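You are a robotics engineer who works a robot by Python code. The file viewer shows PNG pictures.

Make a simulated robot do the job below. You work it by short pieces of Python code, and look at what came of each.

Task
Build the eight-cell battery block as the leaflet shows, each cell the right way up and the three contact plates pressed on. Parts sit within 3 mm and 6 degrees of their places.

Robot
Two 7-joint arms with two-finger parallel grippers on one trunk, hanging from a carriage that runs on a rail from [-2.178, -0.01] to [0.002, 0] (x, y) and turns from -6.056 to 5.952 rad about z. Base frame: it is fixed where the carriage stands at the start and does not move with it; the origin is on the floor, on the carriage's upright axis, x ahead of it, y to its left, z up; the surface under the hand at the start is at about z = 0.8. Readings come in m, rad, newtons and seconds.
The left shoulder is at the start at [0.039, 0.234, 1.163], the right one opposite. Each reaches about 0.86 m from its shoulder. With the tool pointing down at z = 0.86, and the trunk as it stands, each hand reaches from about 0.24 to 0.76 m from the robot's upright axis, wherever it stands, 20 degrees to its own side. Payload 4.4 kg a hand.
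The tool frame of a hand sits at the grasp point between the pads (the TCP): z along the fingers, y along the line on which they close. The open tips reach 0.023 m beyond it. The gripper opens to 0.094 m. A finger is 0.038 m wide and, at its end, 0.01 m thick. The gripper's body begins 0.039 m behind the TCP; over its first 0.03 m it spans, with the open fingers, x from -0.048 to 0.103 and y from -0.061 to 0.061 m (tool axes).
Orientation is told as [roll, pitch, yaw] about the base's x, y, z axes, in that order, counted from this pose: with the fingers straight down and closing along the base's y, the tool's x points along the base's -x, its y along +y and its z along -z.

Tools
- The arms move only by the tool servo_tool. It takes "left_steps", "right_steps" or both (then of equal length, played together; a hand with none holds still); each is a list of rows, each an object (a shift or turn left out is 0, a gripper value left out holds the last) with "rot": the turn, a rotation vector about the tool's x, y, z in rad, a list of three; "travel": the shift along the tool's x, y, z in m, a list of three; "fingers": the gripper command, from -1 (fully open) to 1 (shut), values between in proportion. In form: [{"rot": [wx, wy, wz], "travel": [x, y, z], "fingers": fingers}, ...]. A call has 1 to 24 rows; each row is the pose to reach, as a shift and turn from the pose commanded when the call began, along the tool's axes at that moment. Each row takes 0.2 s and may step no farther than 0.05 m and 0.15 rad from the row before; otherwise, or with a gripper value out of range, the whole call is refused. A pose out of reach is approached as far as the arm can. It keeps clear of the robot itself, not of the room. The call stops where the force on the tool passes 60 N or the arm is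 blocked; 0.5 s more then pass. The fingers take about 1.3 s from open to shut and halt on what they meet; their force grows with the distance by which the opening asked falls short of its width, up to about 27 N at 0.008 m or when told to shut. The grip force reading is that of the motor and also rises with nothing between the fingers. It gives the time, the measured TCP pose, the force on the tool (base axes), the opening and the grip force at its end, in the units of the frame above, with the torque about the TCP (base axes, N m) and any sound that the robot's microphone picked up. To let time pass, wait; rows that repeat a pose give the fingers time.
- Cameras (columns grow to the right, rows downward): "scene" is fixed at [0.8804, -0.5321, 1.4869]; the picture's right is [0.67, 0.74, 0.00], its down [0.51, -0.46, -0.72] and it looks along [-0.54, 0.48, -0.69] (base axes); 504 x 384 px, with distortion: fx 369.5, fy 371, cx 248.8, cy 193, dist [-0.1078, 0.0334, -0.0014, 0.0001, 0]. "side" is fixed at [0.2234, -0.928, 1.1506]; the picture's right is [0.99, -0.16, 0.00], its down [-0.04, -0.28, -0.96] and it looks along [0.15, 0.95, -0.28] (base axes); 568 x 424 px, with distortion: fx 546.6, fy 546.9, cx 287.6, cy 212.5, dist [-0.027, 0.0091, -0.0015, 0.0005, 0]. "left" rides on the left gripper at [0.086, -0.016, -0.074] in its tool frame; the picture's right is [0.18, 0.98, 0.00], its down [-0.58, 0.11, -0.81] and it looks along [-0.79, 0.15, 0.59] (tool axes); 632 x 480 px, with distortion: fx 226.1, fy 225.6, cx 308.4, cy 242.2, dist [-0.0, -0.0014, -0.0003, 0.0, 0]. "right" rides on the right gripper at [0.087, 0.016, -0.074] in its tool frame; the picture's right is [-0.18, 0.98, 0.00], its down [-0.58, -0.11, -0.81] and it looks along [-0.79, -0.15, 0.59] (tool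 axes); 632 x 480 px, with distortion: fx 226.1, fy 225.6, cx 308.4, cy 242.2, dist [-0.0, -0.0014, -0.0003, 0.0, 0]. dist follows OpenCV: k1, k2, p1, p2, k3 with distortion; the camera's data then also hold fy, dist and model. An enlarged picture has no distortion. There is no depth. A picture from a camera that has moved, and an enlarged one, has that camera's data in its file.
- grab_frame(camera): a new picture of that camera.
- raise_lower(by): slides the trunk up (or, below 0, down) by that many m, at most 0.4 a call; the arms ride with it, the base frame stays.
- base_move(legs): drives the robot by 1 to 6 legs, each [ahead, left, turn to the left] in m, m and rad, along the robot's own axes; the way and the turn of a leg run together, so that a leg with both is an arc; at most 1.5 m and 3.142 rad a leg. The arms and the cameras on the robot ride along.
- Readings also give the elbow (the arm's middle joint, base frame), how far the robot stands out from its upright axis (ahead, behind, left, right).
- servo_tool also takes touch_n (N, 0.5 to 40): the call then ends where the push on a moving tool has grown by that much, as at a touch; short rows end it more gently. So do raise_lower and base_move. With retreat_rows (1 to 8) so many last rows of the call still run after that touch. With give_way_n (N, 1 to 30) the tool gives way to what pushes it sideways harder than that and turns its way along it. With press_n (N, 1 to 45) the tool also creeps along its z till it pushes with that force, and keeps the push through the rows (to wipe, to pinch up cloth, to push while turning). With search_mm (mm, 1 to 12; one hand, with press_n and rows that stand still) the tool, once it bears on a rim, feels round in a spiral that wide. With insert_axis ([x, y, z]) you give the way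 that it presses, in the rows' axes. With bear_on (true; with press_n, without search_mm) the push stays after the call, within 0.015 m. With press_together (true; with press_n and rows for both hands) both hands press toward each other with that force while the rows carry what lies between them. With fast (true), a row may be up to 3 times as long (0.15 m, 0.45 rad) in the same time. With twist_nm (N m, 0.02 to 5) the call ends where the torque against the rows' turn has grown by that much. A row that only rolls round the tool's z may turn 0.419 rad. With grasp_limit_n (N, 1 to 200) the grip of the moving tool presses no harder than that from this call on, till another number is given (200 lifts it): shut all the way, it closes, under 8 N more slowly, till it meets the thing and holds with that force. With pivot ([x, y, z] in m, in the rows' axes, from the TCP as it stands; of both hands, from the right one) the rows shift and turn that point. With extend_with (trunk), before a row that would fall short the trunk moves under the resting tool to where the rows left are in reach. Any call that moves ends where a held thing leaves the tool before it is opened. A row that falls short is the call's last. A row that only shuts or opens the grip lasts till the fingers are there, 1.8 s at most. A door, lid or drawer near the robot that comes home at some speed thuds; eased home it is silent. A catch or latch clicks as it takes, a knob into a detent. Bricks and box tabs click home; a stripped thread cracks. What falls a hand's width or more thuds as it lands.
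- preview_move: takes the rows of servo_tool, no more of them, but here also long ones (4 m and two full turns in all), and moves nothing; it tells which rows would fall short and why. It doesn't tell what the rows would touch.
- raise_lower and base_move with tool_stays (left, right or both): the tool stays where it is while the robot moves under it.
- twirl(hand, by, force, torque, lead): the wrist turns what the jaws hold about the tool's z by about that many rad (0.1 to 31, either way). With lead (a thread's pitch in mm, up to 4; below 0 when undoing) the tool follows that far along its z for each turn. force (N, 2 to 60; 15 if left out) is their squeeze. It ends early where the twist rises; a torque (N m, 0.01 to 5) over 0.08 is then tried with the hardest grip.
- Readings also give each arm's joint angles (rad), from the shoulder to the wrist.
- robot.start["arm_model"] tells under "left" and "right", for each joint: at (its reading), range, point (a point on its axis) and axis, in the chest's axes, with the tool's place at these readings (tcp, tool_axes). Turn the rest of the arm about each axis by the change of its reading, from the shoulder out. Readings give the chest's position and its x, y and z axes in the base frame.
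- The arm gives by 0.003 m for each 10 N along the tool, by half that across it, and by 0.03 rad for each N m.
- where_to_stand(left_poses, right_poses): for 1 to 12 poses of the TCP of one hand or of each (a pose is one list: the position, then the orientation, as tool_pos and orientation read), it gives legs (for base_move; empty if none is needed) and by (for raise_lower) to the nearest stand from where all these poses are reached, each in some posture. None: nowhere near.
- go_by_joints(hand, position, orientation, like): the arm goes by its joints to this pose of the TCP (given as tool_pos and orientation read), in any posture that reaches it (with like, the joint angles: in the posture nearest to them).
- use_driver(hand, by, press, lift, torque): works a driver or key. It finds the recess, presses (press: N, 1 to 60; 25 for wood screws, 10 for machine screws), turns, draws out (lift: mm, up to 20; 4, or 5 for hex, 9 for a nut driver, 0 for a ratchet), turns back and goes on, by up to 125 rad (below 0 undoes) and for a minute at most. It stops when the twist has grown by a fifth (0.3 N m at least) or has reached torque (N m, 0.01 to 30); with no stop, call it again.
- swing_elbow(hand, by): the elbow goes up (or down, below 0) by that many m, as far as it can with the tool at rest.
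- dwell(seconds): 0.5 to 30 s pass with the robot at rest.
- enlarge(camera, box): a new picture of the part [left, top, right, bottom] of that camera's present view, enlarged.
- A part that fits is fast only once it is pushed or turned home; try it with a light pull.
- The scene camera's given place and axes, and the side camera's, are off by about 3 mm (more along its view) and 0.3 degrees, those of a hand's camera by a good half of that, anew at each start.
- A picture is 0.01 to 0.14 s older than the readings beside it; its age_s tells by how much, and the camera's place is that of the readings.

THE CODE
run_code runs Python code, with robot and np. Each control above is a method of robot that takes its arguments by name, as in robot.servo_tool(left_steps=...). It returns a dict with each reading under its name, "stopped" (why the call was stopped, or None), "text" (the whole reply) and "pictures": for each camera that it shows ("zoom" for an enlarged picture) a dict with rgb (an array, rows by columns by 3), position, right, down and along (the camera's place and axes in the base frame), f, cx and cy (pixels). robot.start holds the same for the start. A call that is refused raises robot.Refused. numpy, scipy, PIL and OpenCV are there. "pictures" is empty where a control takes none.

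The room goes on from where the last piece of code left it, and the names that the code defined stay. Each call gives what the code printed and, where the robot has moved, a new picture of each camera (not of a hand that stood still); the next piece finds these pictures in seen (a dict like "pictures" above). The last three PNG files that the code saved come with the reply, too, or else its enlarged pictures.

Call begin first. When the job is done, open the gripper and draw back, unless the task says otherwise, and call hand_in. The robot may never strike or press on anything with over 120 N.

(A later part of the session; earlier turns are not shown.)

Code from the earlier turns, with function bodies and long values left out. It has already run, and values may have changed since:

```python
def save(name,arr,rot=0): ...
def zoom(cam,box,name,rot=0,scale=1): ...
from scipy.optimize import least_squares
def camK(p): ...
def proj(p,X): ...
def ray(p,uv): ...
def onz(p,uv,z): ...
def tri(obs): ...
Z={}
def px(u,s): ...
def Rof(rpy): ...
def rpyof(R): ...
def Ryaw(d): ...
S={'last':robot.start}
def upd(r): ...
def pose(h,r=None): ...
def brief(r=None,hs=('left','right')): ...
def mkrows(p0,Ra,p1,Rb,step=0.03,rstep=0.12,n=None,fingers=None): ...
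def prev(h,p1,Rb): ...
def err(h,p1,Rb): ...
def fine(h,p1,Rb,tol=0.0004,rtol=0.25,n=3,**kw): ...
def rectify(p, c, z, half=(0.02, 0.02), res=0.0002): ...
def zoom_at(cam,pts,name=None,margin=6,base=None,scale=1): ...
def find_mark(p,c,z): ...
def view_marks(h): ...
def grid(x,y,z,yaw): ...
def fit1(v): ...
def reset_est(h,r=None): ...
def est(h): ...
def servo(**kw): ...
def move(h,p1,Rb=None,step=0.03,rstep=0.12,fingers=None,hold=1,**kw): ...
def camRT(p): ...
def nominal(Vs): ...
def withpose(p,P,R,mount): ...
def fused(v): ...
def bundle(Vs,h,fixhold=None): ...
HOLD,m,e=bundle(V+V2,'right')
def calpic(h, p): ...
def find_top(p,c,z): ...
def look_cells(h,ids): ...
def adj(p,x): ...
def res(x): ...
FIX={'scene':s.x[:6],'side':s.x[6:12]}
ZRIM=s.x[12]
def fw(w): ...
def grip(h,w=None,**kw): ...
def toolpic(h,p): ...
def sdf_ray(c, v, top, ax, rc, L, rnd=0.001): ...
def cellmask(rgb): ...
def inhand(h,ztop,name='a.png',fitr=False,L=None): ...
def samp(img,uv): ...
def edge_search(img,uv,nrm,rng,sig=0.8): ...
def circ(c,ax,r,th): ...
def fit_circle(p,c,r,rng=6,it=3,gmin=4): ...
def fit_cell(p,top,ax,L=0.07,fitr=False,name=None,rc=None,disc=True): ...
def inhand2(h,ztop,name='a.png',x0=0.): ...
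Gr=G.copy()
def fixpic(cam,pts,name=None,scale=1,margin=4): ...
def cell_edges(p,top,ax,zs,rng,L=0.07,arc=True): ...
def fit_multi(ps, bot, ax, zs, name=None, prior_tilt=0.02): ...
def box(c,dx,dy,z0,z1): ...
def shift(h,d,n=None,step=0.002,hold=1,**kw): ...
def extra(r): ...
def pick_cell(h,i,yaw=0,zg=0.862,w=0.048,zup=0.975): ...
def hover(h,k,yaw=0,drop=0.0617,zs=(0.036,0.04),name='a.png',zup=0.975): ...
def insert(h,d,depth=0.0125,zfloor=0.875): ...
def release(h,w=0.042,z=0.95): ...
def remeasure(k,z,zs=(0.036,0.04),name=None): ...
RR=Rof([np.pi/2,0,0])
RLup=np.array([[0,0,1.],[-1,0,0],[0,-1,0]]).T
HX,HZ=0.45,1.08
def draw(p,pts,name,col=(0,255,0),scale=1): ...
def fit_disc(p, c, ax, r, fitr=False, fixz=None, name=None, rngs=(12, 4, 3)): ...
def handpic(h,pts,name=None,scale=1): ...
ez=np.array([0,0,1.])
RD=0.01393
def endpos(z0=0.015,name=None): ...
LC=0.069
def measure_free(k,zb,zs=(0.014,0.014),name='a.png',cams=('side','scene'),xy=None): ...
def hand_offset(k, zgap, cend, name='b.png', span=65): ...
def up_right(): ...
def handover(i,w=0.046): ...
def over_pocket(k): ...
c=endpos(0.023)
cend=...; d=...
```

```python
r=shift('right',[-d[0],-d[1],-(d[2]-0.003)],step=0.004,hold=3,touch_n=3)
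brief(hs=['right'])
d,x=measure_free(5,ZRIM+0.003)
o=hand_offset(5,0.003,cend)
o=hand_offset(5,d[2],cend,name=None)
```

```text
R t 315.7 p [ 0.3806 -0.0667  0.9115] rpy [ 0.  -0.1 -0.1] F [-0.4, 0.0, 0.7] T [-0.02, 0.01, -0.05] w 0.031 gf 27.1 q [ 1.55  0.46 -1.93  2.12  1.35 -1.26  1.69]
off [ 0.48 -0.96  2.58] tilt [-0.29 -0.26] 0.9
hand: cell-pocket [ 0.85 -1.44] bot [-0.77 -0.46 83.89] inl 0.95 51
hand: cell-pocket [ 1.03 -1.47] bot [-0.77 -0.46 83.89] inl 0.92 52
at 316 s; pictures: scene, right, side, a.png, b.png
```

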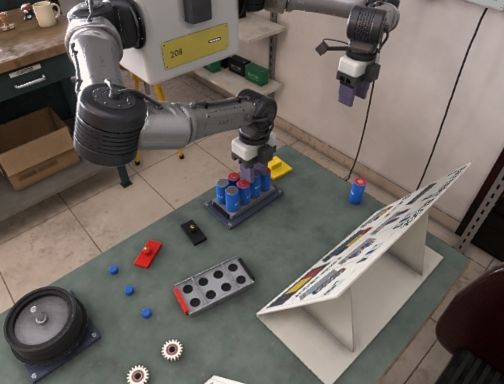

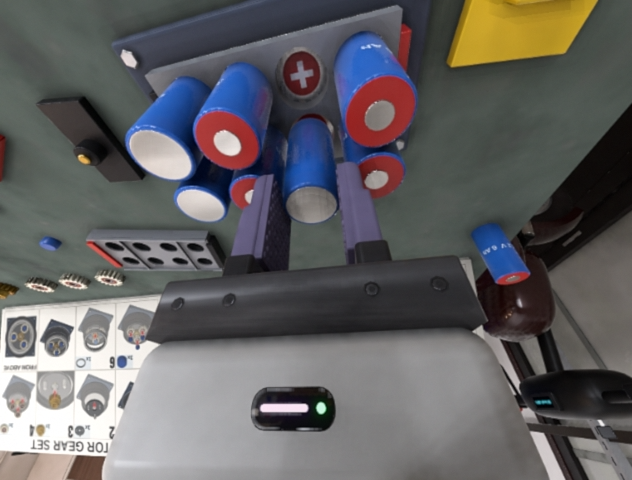

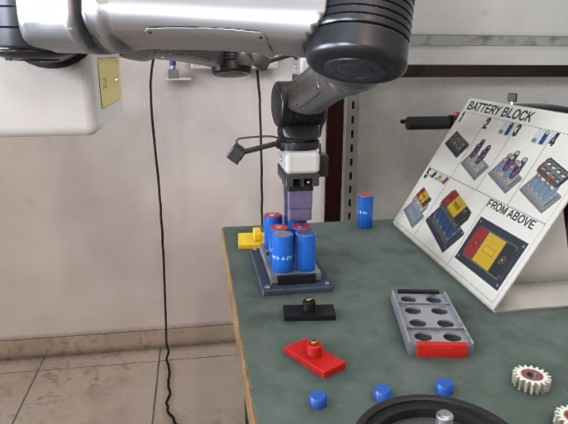

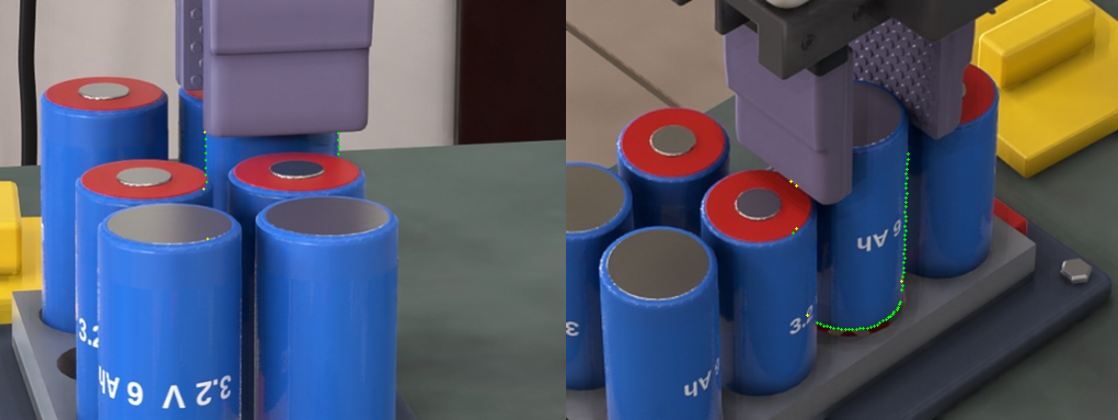

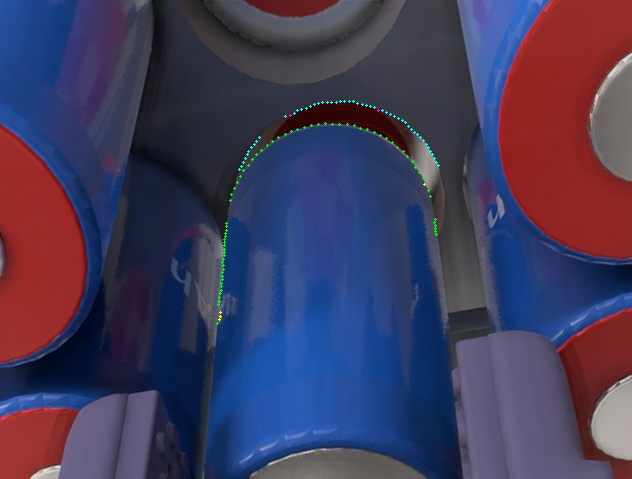

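```python
dd=np.r_[(d[:2]+o[:2])/2,d[2]]
for it in range(4):
    shift('right',[-dd[0]*.8,-dd[1]*.8,0],hold=3)
    d,x=measure_free(5,ZRIM+0.003,name=None);o=hand_offset(5,d[2],cend,name=None)
    dd=np.r_[(d[:2]+o[:2])/2,d[2]]
    if np.abs(dd[:2]).max()<0.0004: break
r=shift('right',[0,0,-(d[2]+0.004)],step=0.0007,touch_n=2.5);brief(hs=['right'])
p=handpic('right',box([0,0],.021,.021,0.06,0.09),'b.png')
p=fixpic('scene',box(Gr[5],.025,.025,0.82,0.90),'c.png',1.3)
endpos()
```

```text
off [-1.9   1.18  1.17] tilt [-1.73  1.35] 0.88
hand: cell-pocket [ 0.53 -0.8 ] bot [-0.78 -0.48 83.89] inl 0.96 53
off [0.18 0.72 2.54] tilt [-0.84  0.45] 0.85
hand: cell-pocket [ 1.56 -0.6 ] bot [-0.76 -0.47 83.89] inl 1.0 53
off [-3.03  2.3   0.38] tilt [-2.68  2.36] 0.86
hand: cell-pocket [ 0.82 -0.8 ] bot [-0.78 -0.47 83.89] inl 0.95 53
off [-0.31  0.85  1.87] tilt [-1.26  0.79] 0.88
hand: cell-pocket [ 1.54 -0.68] bot [-0.76 -0.48 83.89] inl 1.0 51
R t 321.5 p [ 0.3806 -0.0649  0.9089] rpy [ 0.  -0.1 -0.1] F [-0.1, 0.7, 0.6] T [0.0, 0.0, -0.01] w 0.031 gf 26.8 q [ 1.54  0.46 -1.94  2.11  1.34 -1.26  1.69]
end [-0.23 -0.14 14.98] 0.98
at 322 s; pictures: scene, right, side, b.png, c.png
```

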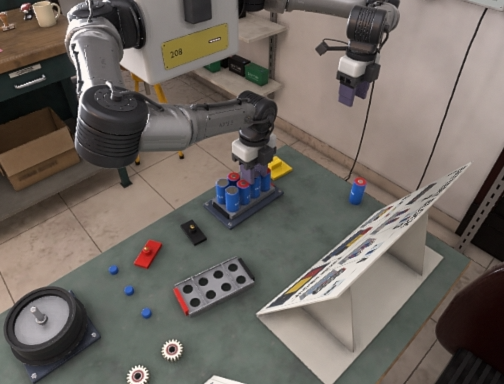

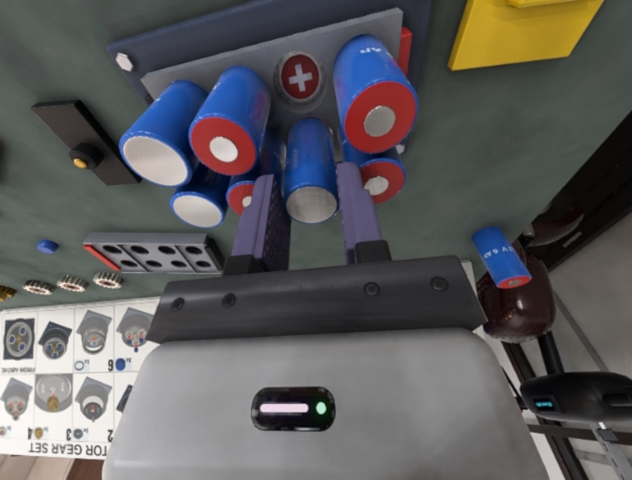

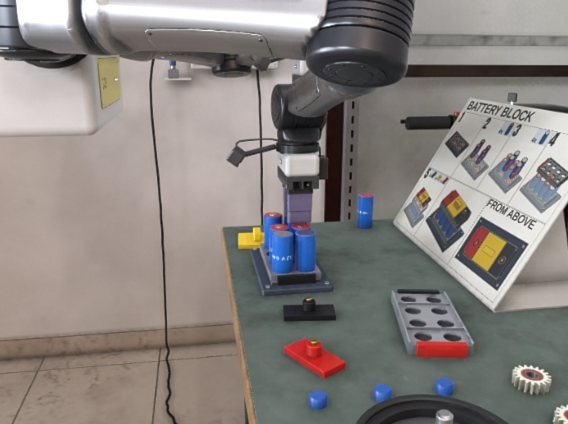

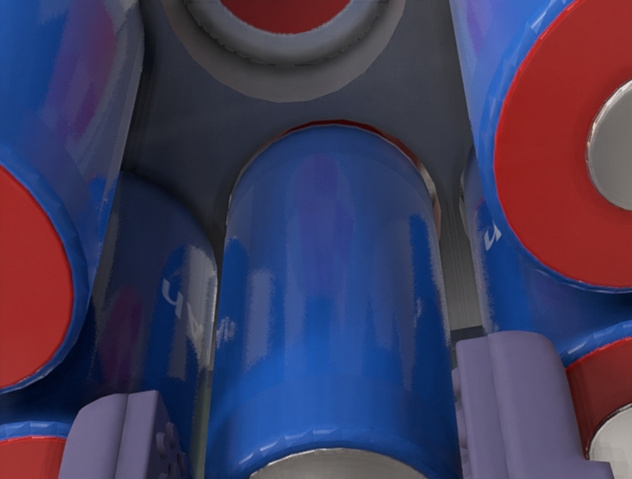

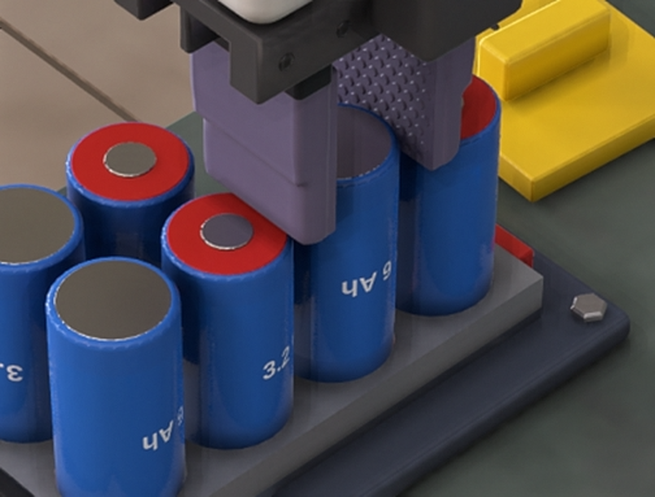

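```python
def zgap(cend):
    p=robot.grab_frame(camera='right')['pictures']['right']
    v=dict(h='right',p=p);v['P'],v['R']=pose('right');z=fused(v)[0][2]
    z=0.6*z+0.4*est('right')[0][2]
    return z-(cend[2]+LC)-ZRIM-0.0005
def align_hand(k,cend,n=5,tol=0.0004):
    for it in range(n):
        gz=zgap(cend);o=hand_offset(k,gz,cend);print(' gap',round(gz*1000,2))
        if np.abs(o[:2]).max()<tol: break
        shift('right',[-o[0]*.8,-o[1]*.8,0],hold=3)
    return o,gz
shift('right',[0,0,0.003],hold=3)
cend=endpos()
o,gz=align_hand(5,cend)
brief(hs=['right'])
```

```text
end [-0.23 -0.14 14.99] 0.97
hand: cell-pocket [ 0.53 -0.64] bot [-0.8  -0.5  83.98] inl 0.99 51
 gap 1.08
hand: cell-pocket [ 0.46 -0.61] bot [-0.81 -0.49 83.98] inl 0.97 52
 gap 1.01
hand: cell-pocket [-0.8   0.15] bot [-0.84 -0.5  83.98] inl 0.92 50
 gap 1.53
hand: cell-pocket [ 0.16 -0.65] bot [-0.81 -0.49 83.98] inl 0.95 53
 gap 1.03
hand: cell-pocket [0.77 0.27] bot [-0.79 -0.46 83.98] inl 0.97 47
 gap 1.42
R t 327.1 p [ 0.3796 -0.0652  0.9099] rpy [ 0.  -0.1 -0.1] F [-0.3, 0.2, 0.2] T [0.02, -0.02, 0.01] w 0.031 gf 26.8 q [ 1.54  0.46 -1.93  2.12  1.35 -1.27  1.69]
at 327 s; pictures: scene, side, b.png
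```

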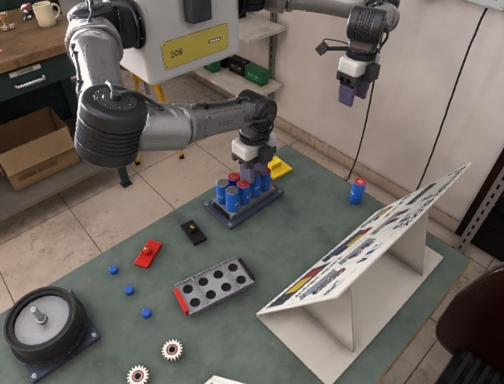

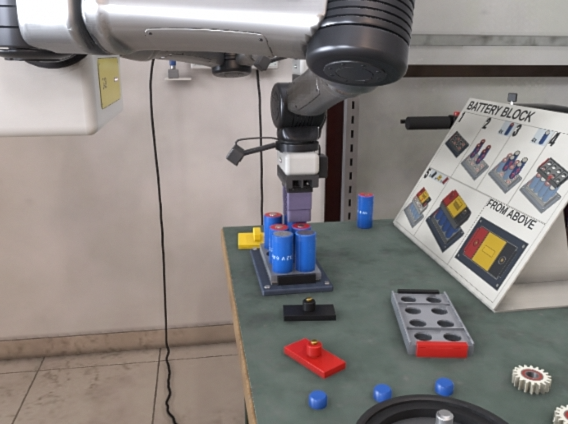

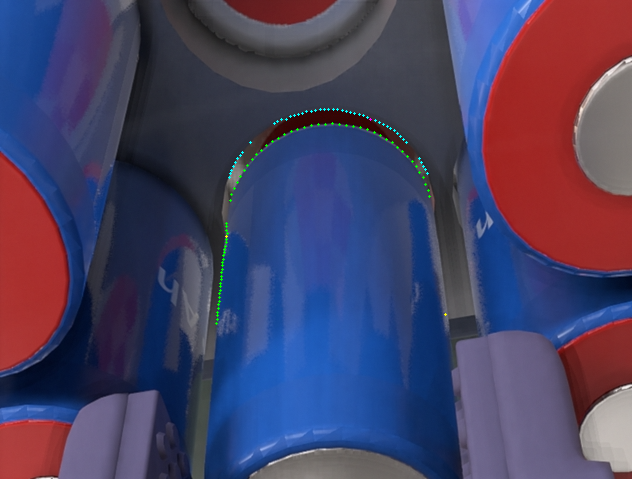

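```python
r=shift('right',[-0.0004,0,-0.006],step=0.0007,touch_n=3);brief(hs=['right']);print(extra(r))
print('gap',zgap(cend))
p=handpic('right',box([0,0],.021,.021,0.06,0.09),'b.png')
p=fixpic('scene',box(Gr[5],.025,.025,0.82,0.90),'c.png',1.3)
p=fixpic('side',box(Gr[5],.025,.025,0.86,0.91),'a.png',1.3)
endpos()
```

```text
R t 329.2 p [ 0.3791 -0.0654  0.9073] rpy [ 0.  -0.1 -0.1] F [1.1, 0.9, 0.4] T [0.03, -0.01, -0.02] w 0.031 gf 27.2 q [ 1.53  0.46 -1.94  2.11  1.34 -1.26  1.69]
STOPPED: stopped in row 8 (right hand): the force on the tool changed by as much as was asked; the commanded pose now lies on the row's line, as far along as the tool got
{'stopped in row 8 (right hand)': "the force on the tool changed by as much as was asked; the commanded pose now lies on the row's line, as far along as the tool got"}
gap -0.0014714045512250191
end [-0.22 -0.14 14.98] 0.96
at 329 s; pictures: scene, side, b.png, c.png, a.png
```

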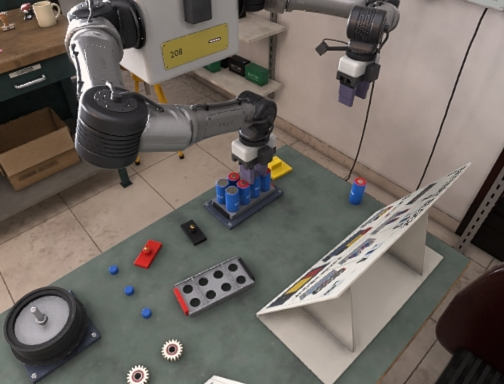

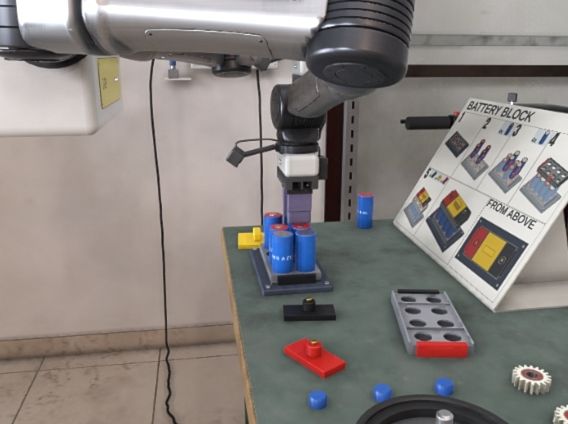

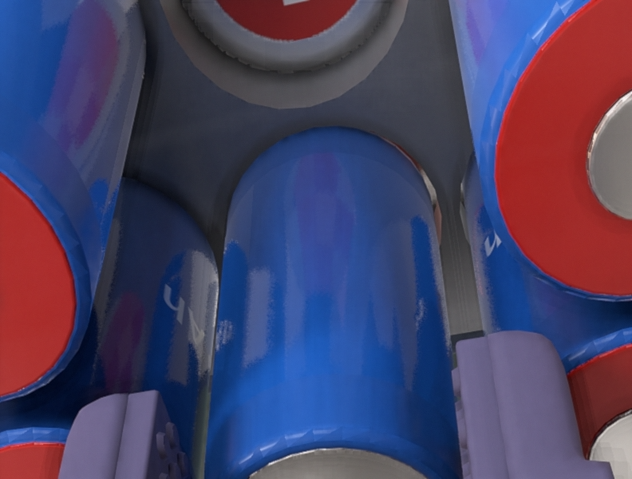

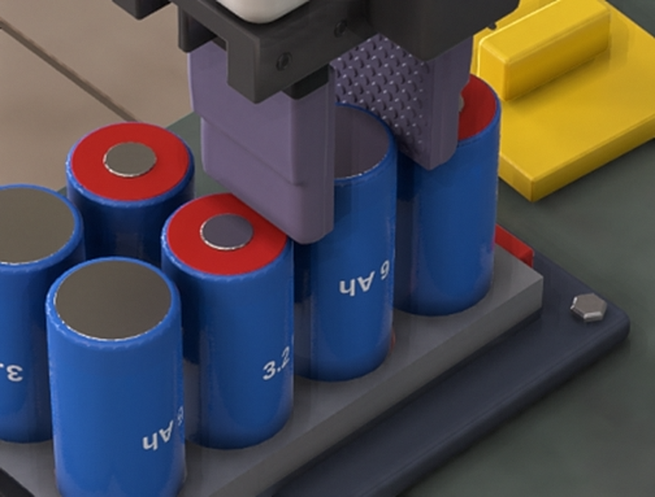

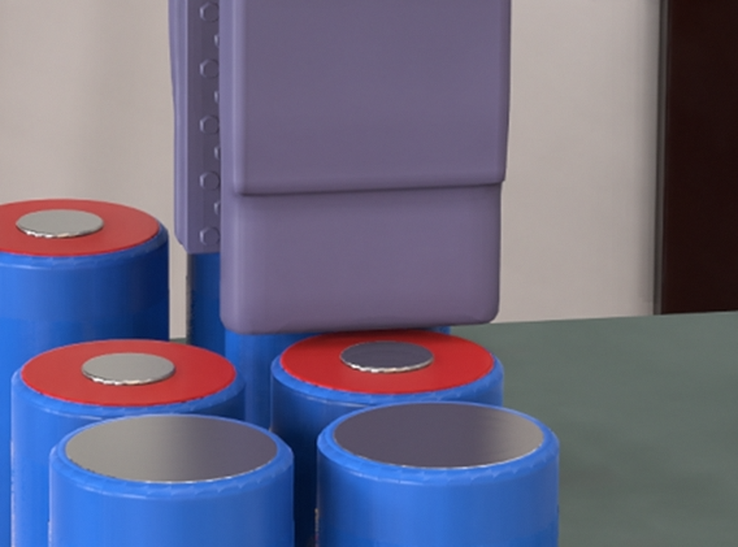

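```python
def intool(h,X):
    P,R=est(h);return R.T@(np.array(X)-P)
def seated_disc(k,name=None):
    c0=intool('right',[Gr[k][0],Gr[k][1],0.8845])
    p=handpic('right',box(c0,.02,.02,c0[2]-.003,c0[2]+.003))
    c,r,q=fit_disc(p,c0,ez,RD,name=name,rngs=(16,5,3));print(k,'disc',(c*1000).round(2),round(q,2),'guess',(c0*1000).round(1));return c
seated_disc(3,'a.png');seated_disc(7,'b.png')
def red_disc(k,name=None,RR_=0.01475):
    c0=intool('right',[Gr[k][0],Gr[k][1],0.883])
    p=handpic('right',box(c0,.02,.02,c0[2]-.003,c0[2]+.003))
    c,r,q=fit_disc(p,c0,ez,RR_,name=name,rngs=(16,5,3));print(k,'red',(c*1000).round(2),round(q,2),'guess',(c0*1000).round(1));return c
red_disc(0);red_disc(2)
# the empty pocket's rim and mark
c0=intool('right',Gr[1]);p=handpic('right',box(c0,.06,.06,c0[2]-.003,c0[2]+.003),'c.png',1.5)
```

```text
3 disc [ 34.25 -71.58  23.1 ] 1.01 guess [ 33.9 -72.4  22.8]
7 disc [ -1.27 -71.3   23.08] 1.02 guess [ -2.1 -72.1  22.8]
0 red [33.86 35.88 24.89] 1.02 guess [34.7 35.6 24.3]
2 red [ 34.06 -36.01  25.07] 1.02 guess [ 34.2 -36.4  24.3]
at 329 s; pictures: a.png, b.png, c.png
```

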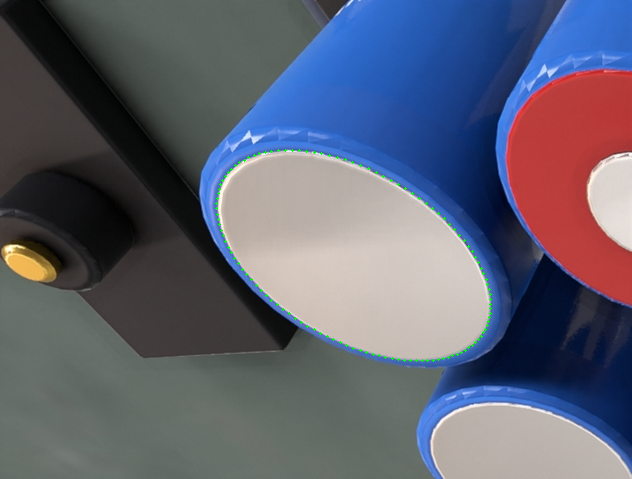

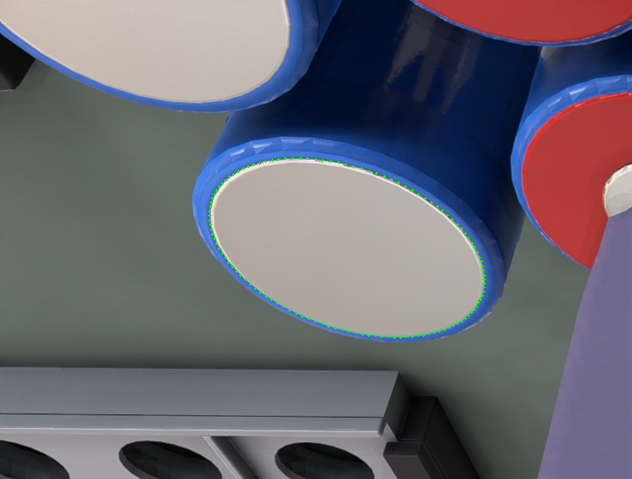

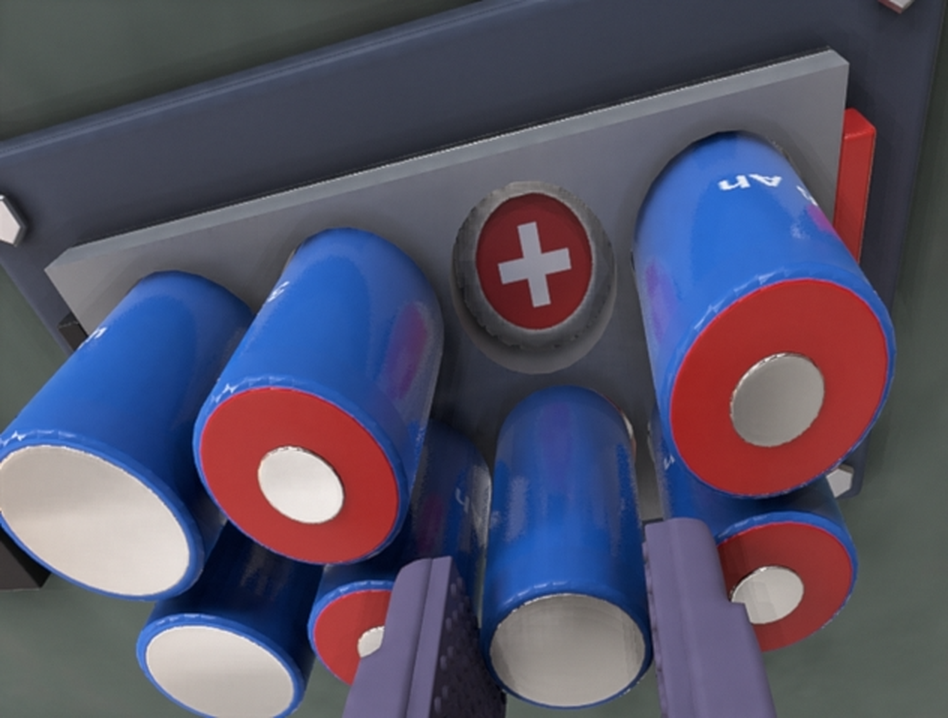

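```python
r=shift('right',[0.0011,0.0006,0],hold=4);print(extra(r))
seated_disc(3);seated_disc(7);red_disc(0);red_disc(2)
r=shift('right',[0,0,-0.0015],step=0.0005,hold=3,touch_n=3);print(extra(r));brief(hs=['right'])
seated_disc(3);seated_disc(7);red_disc(0);red_disc(2);endpos()
p=handpic('right',box([0,0],.021,.021,0.06,0.09),'b.png')
p=fixpic('scene',box(Gr[5],.025,.025,0.82,0.90),'c.png',1.3)
```

```text
{'left_mean force': [-0.19, -0.03, -0.1], 'right_mean force': [-0.98, -0.23, 0.62]}
3 disc [ 34.91 -71.49  23.16] 1.01 guess [ 34.9 -72.5  23.5]
7 disc [ -0.58 -71.22  23.06] 1.02 guess [ -1.1 -72.2  23.5]
0 red [34.47 35.91 25.06] 1.02 guess [35.6 35.5 25. ]
2 red [ 34.71 -35.97  25.18] 1.02 guess [ 35.1 -36.5  25. ]
{'stopped in row 4 (right hand)': "the force on the tool changed by as much as was asked; the commanded pose now lies on the row's line, as far along as the tool got"}
R t 331.7 p [ 0.3802 -0.0655  0.9086] rpy [ 0.  -0.1 -0.1] F [-0.8, -0.3, 0.7] T [0.04, 0.0, 0.01] w 0.031 gf 27.0 q [ 1.53  0.46 -1.93  2.11  1.34 -1.26  1.69]
STOPPED: stopped in row 4 (right hand): the force on the tool changed by as much as was asked; the commanded pose now lies on the row's line, as far along as the tool got
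3 disc [ 35.08 -71.73  23.21] 1.02 guess [ 35.  -72.3  24.1]
7 disc [ -0.42 -71.45  23.16] 1.02 guess [ -1.  -72.   24.1]
0 red [34.67 35.69 25.  ] 1.02 guess [35.8 35.7 25.6]
2 red [ 34.9  -36.18  25.2 ] 1.02 guess [ 35.3 -36.3  25.6]
end [-0.25 -0.14 15.  ] 0.99
at 332 s; pictures: scene, side, b.png, c.png
```

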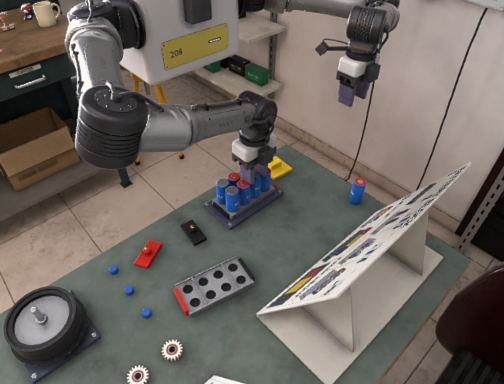

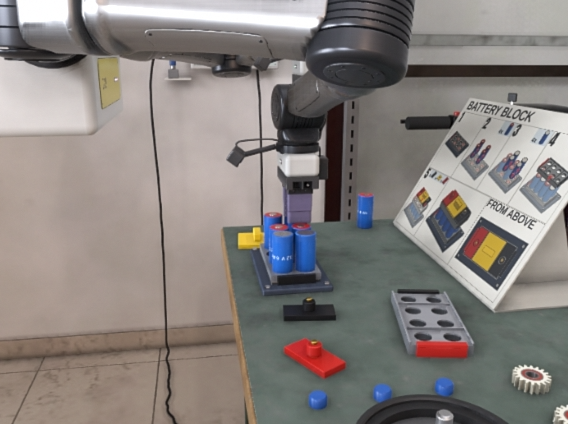

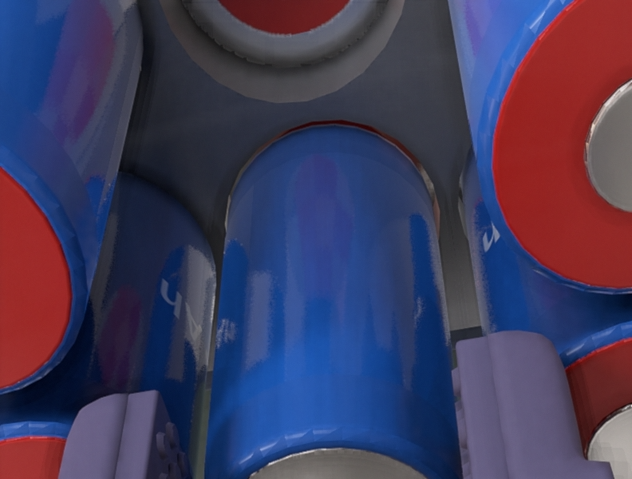

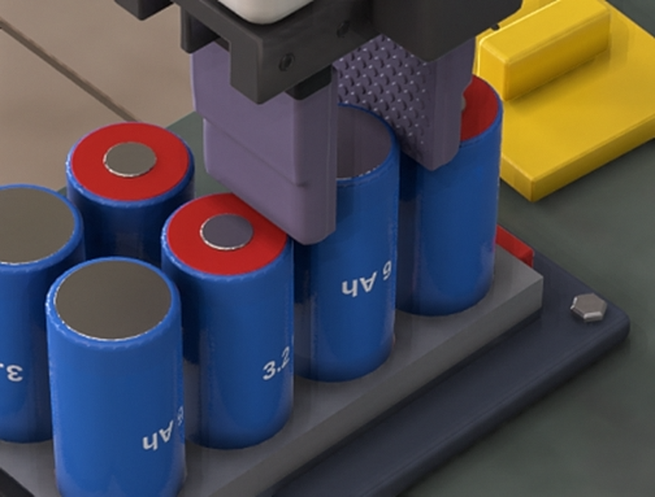

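```python
r=grip('right',0.036);c=endpos(0.023,'a.png');print(extra(r))
if c[2]>0.022:
    up_right()
    if handover(3): cend,d,x=over_pocket(1)
brief()
```

```text
end [-0.28  0.16 23.07] 1.02
{'left_mean force': [0.22, -0.12, 0.1], 'right_mean force': [0.05, -0.9, 1.47]}
cell seen [ 0.17 -0.88  0.  ]
w 0.0316 F [0.3, -0.6, 0.4]
lifted w 0.0316 [-0.2, 0.5, -1.4] elbow [0.3706, 0.3939, 1.1219]
end [ 2.2   2.21 16.06] 0.95
end [ 0.52  0.39 14.74] 0.95
end [-0.28 -0.57 14.1 ] 0.96
end [-0.24 -0.11 14.02] 0.96
w 0.0312 [-0.4, 0.2, 0.5] [-0.7, 0.6, -1.3]
end [-0.24 -0.1  14.01] 0.97
end [-0.06 -0.12 13.92] 0.95
off [ 1.09 -0.43 81.92] tilt [0.13 0.39] 0.91
L t 375.1 p [0.4496 0.1997 1.0499] rpy [ 0.1  0.  -0.1] F [0.1, -1.0, -0.8] T [-0.04, -0.01, -0.01] w 0.0455 gf 0.1 q [ 1.35  0.82 -1.25  2.07  1.5  -1.78  1.22]
R t 375.1 p [ 0.3447 -0.0664  0.9902] rpy [ 0.1  0.1 -0.2] F [-0.6, 0.3, 0.0] T [-0.03, 0.01, 0.0] w 0.0312 gf 27.2 q [ 1.62  0.5  -1.78  2.28  1.48 -1.4   1.79]
at 375 s; pictures: scene, right, side, a.png
```

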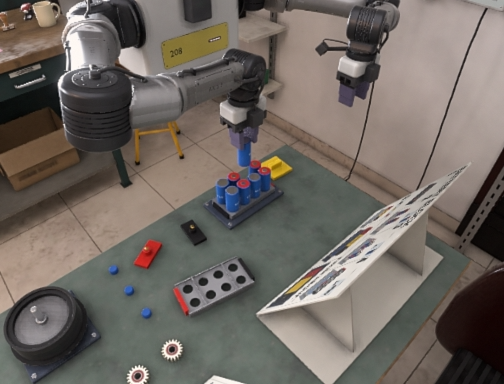

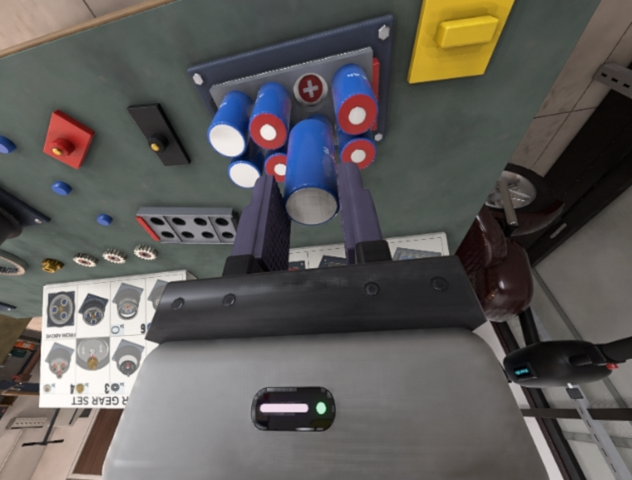

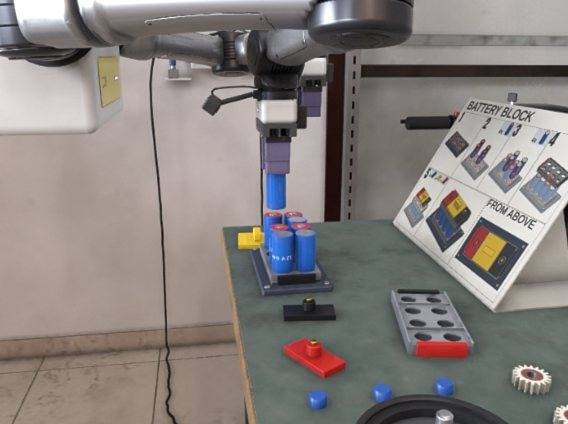

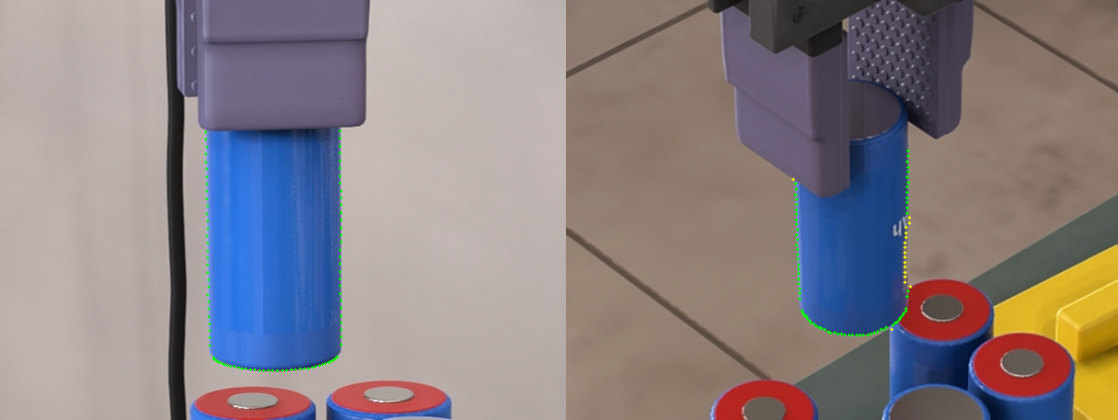

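```python
r=shift('right',[-d[0]-0.0002,-d[1]+0.0004,-(d[2]-0.003)],step=0.004,hold=3,touch_n=3)
def zgap(cend): return seated_disc(3)[2]-cend[2]-0.0091
cend=endpos()
o,gz=align_hand(1,cend,tol=0.00055)
brief(hs=['right'])
```

```text
end [-0.17 -0.13 14.02] 0.95
3 disc [ -1.89 -72.97  26.62] 1.02 guess [ -1.9 -72.7  26.6]
hand: cell-pocket [-0.51  1.71] bot [-1.13 -0.16 83.02] inl 0.74 45
 gap 3.5
3 disc [ -1.96 -71.46  26.16] 1.02 guess [ -1.7 -71.7  26.5]
hand: cell-pocket [-0.59  0.11] bot [-1.11 -0.15 83.02] inl 0.8 52
 gap 3.04
3 disc [ -1.36 -70.9   25.77] 1.02 guess [ -1.3 -71.6  26.5]
hand: cell-pocket [ 0.01 -0.5 ] bot [-1.11 -0.1  83.02] inl 0.96 51
 gap 2.65
R t 381.7 p [ 0.3439 -0.0658  0.911 ] rpy [-0.1  0.1 -0.2] F [-0.1, 0.4, -0.6] T [0.02, -0.03, 0.01] w 0.0312 gf 26.6 q [ 1.48  0.48 -1.9   2.22  1.28 -1.33  1.79]
at 382 s; pictures: scene, right, side, b.png
```

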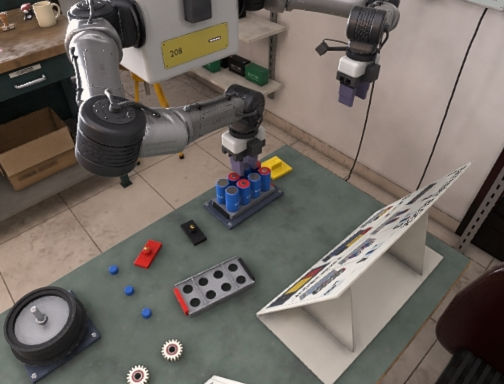

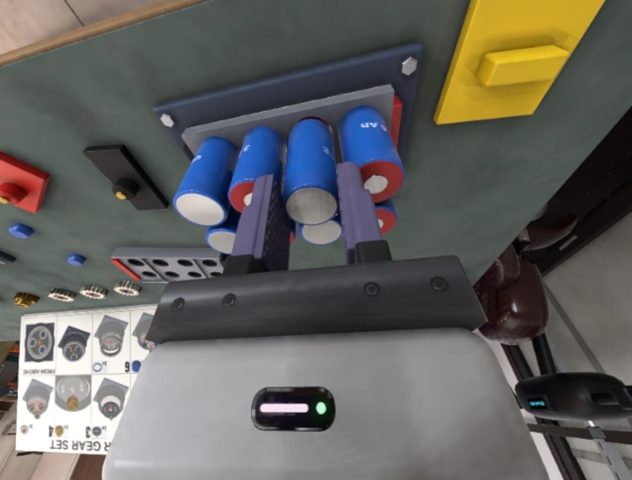

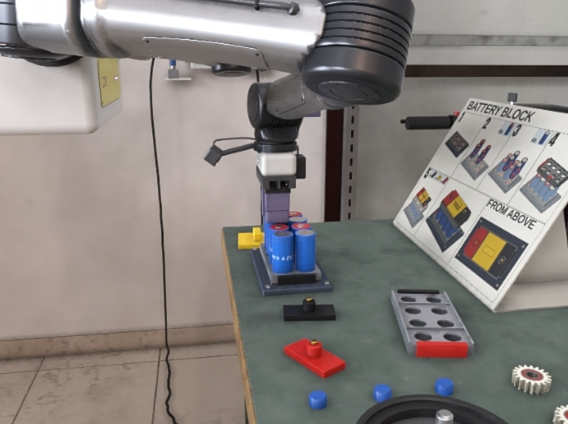

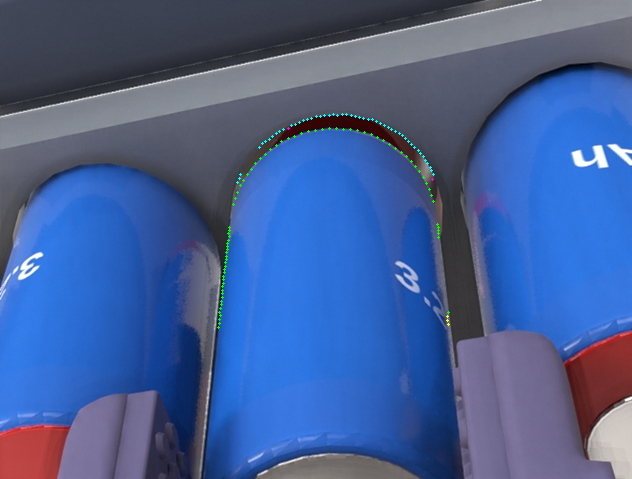

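```python
r=shift('right',[0,0.0002,-0.006],step=0.0007,touch_n=3);brief(hs=['right'])
cend=endpos();c3=seated_disc(3)
o=hand_offset(1,c3[2]-cend[2]-0.0091,cend)
```

```text
R t 384.1 p [ 0.344  -0.0661  0.9075] rpy [-0.1  0.1 -0.2] F [0.1, 0.3, -0.1] T [-0.04, 0.06, 0.01] w 0.0312 gf 27.0 q [ 1.47  0.48 -1.9   2.21  1.27 -1.33  1.79]
STOPPED: stopped in row 9 (right hand): the force on the tool changed by as much as was asked; the commanded pose now lies on the row's line, as far along as the tool got
end [-0.22 -0.14 14.07] 0.97
3 disc [ -0.68 -70.84  23.02] 1.02 guess [ -1.3 -71.6  23.1]
hand: cell-pocket [ 0.5  -0.57] bot [-1.03 -0.12 83.07] inl 1.0 49
at 384 s; pictures: scene, side, b.png
```

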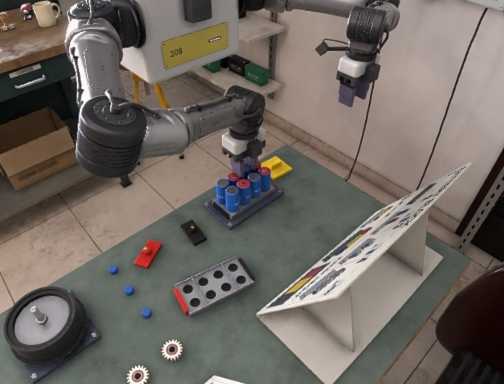

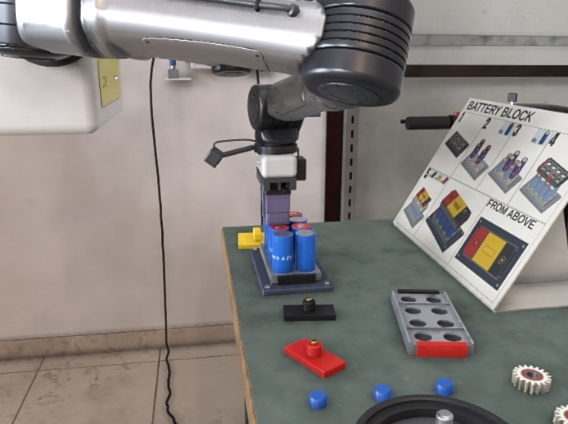

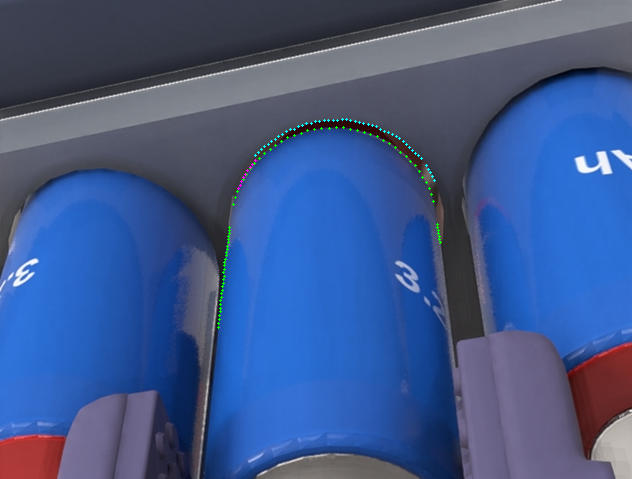

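```python
r=shift('right',[-0.0005,0.0007,0.0002],hold=3)
c3=seated_disc(3);o=hand_offset(1,c3[2]-cend[2]-0.0091,cend,name=None)
r=grip('right',0.036);c=endpos(0.023);print(extra(r))
if c[2]>0.022:
    up_right()
    move('right',[0.40,-0.0836,0.97],Ryaw(0),hold=3,fingers=-1)
    grip('right',0.094)
    TOPS={}
    for k in range(8):
        f=red_disc if k in(0,4,2,6) else seated_disc
        c=f(k);P,R=est('right');TOPS[k]=P+R@c
    for k in range(8): print(k,((TOPS[k]-Gr[k])*1000).round(2))
    p=handpic('right',[intool('right',q) for q in box(HOLD,.045,.08,0.82,0.885)],'a.png',1.5)
    p=fixpic('scene',box(HOLD,.05,.085,0.81,0.89),'b.png',1.5)
```

```text
3 disc [ -1.25 -71.43  23.28] 1.02 guess [ -1.8 -72.2  23.2]
hand: cell-pocket [ 0.06 -0.12] bot [-1.03 -0.13 83.07] inl 0.97 48
end [-0.87 -0.24 22.97] 0.99
{'left_mean force': [-0.2, -0.03, -0.05], 'right_mean force': [0.48, -0.02, 0.21]}
0 red [54.53 55.27 88.3 ] 0.68 guess [55.2 54.3 87.3]
1 disc [55.37 19.45 85.82] 0.83 guess [55.1 18.3 85.7]
2 red [ 55.58 -17.5   88.27] 1.02 guess [ 55.  -17.7  87.2]
3 disc [ 55.29 -52.33  85.42] 1.02 guess [ 54.9 -53.7  85.6]
4 red [19.29 55.36 88.01] 1.02 guess [19.2 54.4 87.2]
5 disc [19.14 18.95 85.24] 1.02 guess [19.1 18.4 85.6]
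6 red [ 18.92 -16.44  87.96] 1.02 guess [ 19.  -17.6  87.1]
7 disc [ 19.79 -52.24  85.07] 1.02 guess [ 18.9 -53.6  85.5]
0 [ 0.72  0.99 57.38]
1 [-0.23  1.16 59.82]
2 [-0.56  0.22 57.33]
3 [-0.37  1.39 60.13]
4 [-0.05  0.97 57.58]
5 [ 0.    0.55 60.3 ]
6 [ 0.1   1.16 57.54]
7 [-0.87  1.37 60.39]
at 391 s; pictures: scene, right, side, a.png, b.png
```

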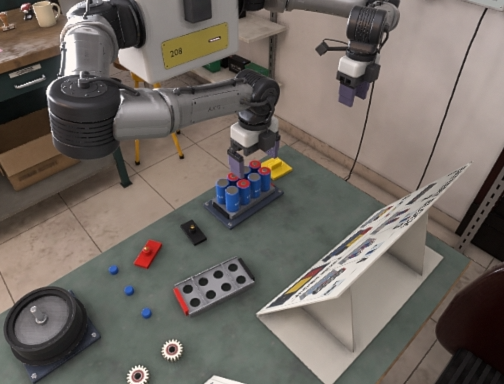

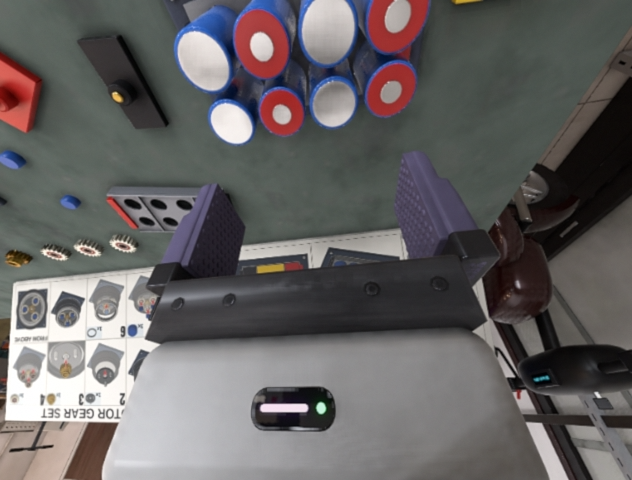

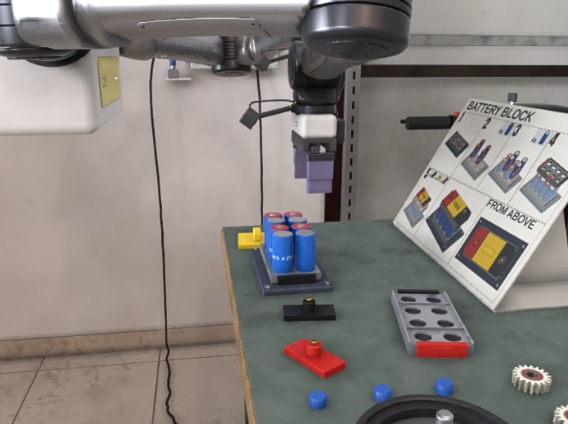

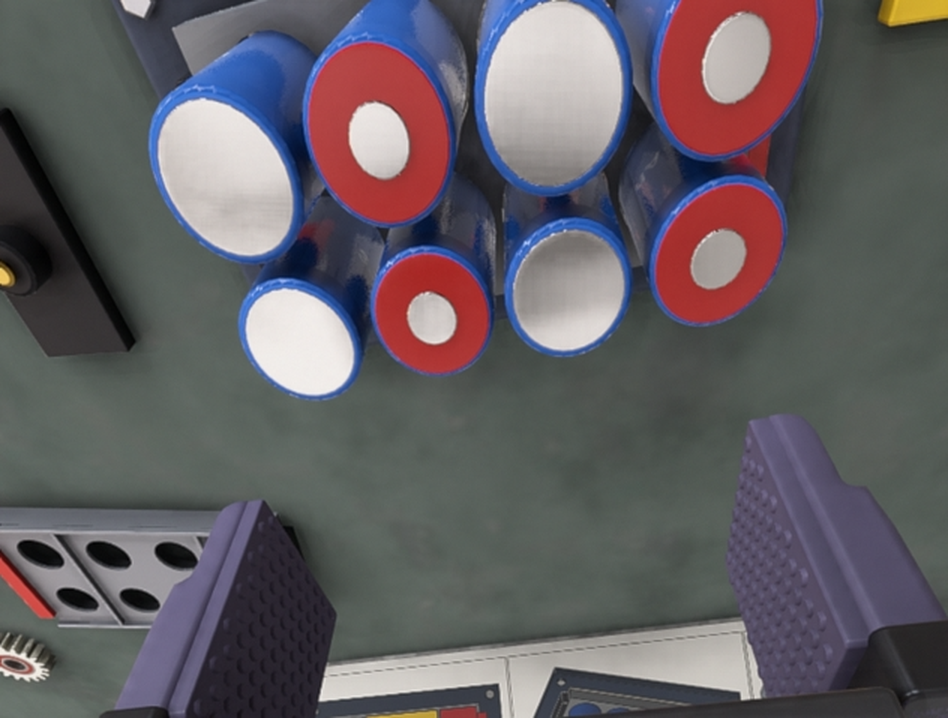

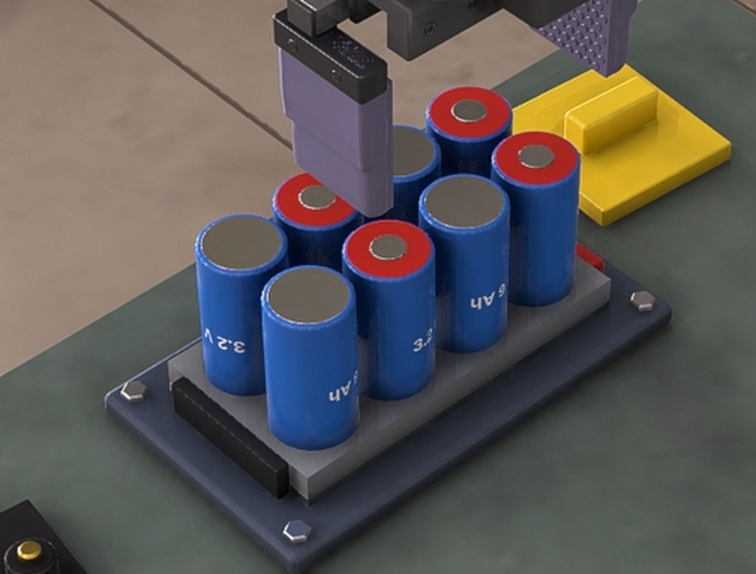

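```python
ps=adj(Z['sc3'],FIX['scene']);pi_=adj(Z['si3'],FIX['side'])
A=[(748,388),(657,433),(563,479),(466,526),(799,465),(706,511),(609,560),(510,611)]
B=[(712,234),(734,293),(760,357),(788,427),(842,237),(871,296),(903,359),(938,430)]
LH=np.array([tri([(ps,px(u,2)),(pi_,px(v,2))])[0] for u,v in zip(A,B)]);print(LH)
def fitgrid(Pts):
    s=least_squares(lambda a:(grid(*a)-Pts).ravel(),[*Pts.mean(0),0]);return s.x,np.abs(s.fun).max()
LID,e=fitgrid(LH);print(LID,np.degrees(LID[3]),e)
for nm,u,v in [('rail near red',(384,502),(718,457)),('rail far red',(475,682),(1046,462)),('rail near black',(771,318),(630,191)),('rail far black',(880,474),(897,195)),('bottom far red',(481,712),(1048,526)),
   ('red knob',(207,271),(228,451)),('black knob',(497,133),(201,229)),
   ('red c1',(124,367),(278,612)),('red c2',(209,389),(388,560)),('red c3',(305,238),(182,435)),('red c4',(225,216),(73,480)),
   ('blk c1',(420,129),(70,320)),('blk c2',(510,243),(339,316)),('blk c3',(587,203),(324,260)),('blk c4',(496,90),(66,264))]:
    print(nm,tri([(ps,px(u,2)),(pi_,px(v,2))]))
print(prev('right',[LID[0],LID[1],0.83],Ryaw(90+np.degrees(LID[3]))))
print(prev('right',[LID[0],LID[1],0.83],Ryaw(-90+np.degrees(LID[3]))))
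print(S['last']['text'])
```

```text
[[ 0.5107 -0.2482  0.8129]
 [ 0.5033 -0.2833  0.8124]
 [ 0.4963 -0.3185  0.8124]
 [ 0.4891 -0.3536  0.8124]
 [ 0.546  -0.2553  0.8125]
 [ 0.5386 -0.2905  0.8125]
 [ 0.5314 -0.326   0.8128]
 [ 0.5243 -0.3611  0.8125]]
[ 0.5175 -0.3046  0.8126 -0.2023] -11.589306728290275 0.00031491581862608253
rail near red (array([ 0.4649, -0.3695,  0.8155]), [0.0001, 0.0001])
rail far red (array([ 0.5391, -0.385 ,  0.8162]), [0.0001, 0.0001])
rail near black (array([ 0.4952, -0.2241,  0.8162]), [0.0001, 0.0001])
rail far black (array([ 0.5692, -0.2391,  0.8164]), [0.0001, 0.0001])
bottom far red (array([ 0.5407, -0.3861,  0.7999]), [0.0003, 0.0003])
red knob (array([ 0.3481, -0.3657,  0.8253]), [0.0001, 0.0001])
black knob (array([ 0.3651, -0.2496,  0.8258]), [0.0001, 0.0001])
red c1 (array([ 0.3513, -0.4053,  0.8078]), [0.0002, 0.0002])
red c2 (array([ 0.3803, -0.388 ,  0.8077]), [0.0003, 0.0003])
red c3 (array([ 0.3452, -0.3259,  0.8078]), [0.0002, 0.0002])
red c4 (array([ 0.3158, -0.3426,  0.8077]), [0.0001, 0.0001])
blk c1 (array([ 0.328 , -0.2624,  0.8076]), [0.0007, 0.0007])
blk c2 (array([ 0.3986, -0.2702,  0.8076]), [0.0001, 0.0001])
blk c3 (array([ 0.4026, -0.2371,  0.8078]), [0.0, 0.0])
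blk c4 (array([ 0.3318, -0.2285,  0.8077]), [0.0003, 0.0003])
every row is in reach
every row is in reach
t: 390.9
left_tool_pos: [0.4497, 0.1997, 1.0499]
left_orientation: [0.003, 0.0, -0.001]
left_ft_force: [0.9, -0.3, 0.6]
left_mean force: [0.25, -0.02, 0.21]
left_torque: [0.04, 0.01, -0.01]
left_gripper_width: 0.0455
left_gripper_force: 0.0
left_joint angles: [1.346, 0.82, -1.255, 2.07, 1.506, -1.778, 1.216]
left_elbow: [0.3111, 0.488, 1.1476]
right_tool_pos: [0.4005, -0.0849, 0.9704]
right_orientation: [0.003, 0.007, 0.005]
right_ft_force: [1.2, -0.1, -0.1]
right_mean force: [0.07, -0.02, -0.1]
right_torque: [0.02, 0.01, 0.0]
right_gripper_width: 0.094
right_gripper_force: 0.0
right_joint angles: [1.593, 0.548, -1.806, 2.122, 1.475, -1.368, 1.576]
right_elbow: [0.3732, -0.4053, 1.2008]
right joints allow a turn about the tool's z of: [1.396, -4.538]
trunk travel left (down, up): [-0.337, 0.433]
robot x, y, heading: [-0.0005, 0.0018, 0.004]
stands out: [0.501, 0.094, 0.563, 0.474]
chest position: [-0.0011, 0.0002, 1.1995]
chest axes: [[1.0, 0.0, 0.0], [0.0, 1.0, 0.0], [0.0, 0.0, 1.0]]
at 391 s; pictures: scene, side
```

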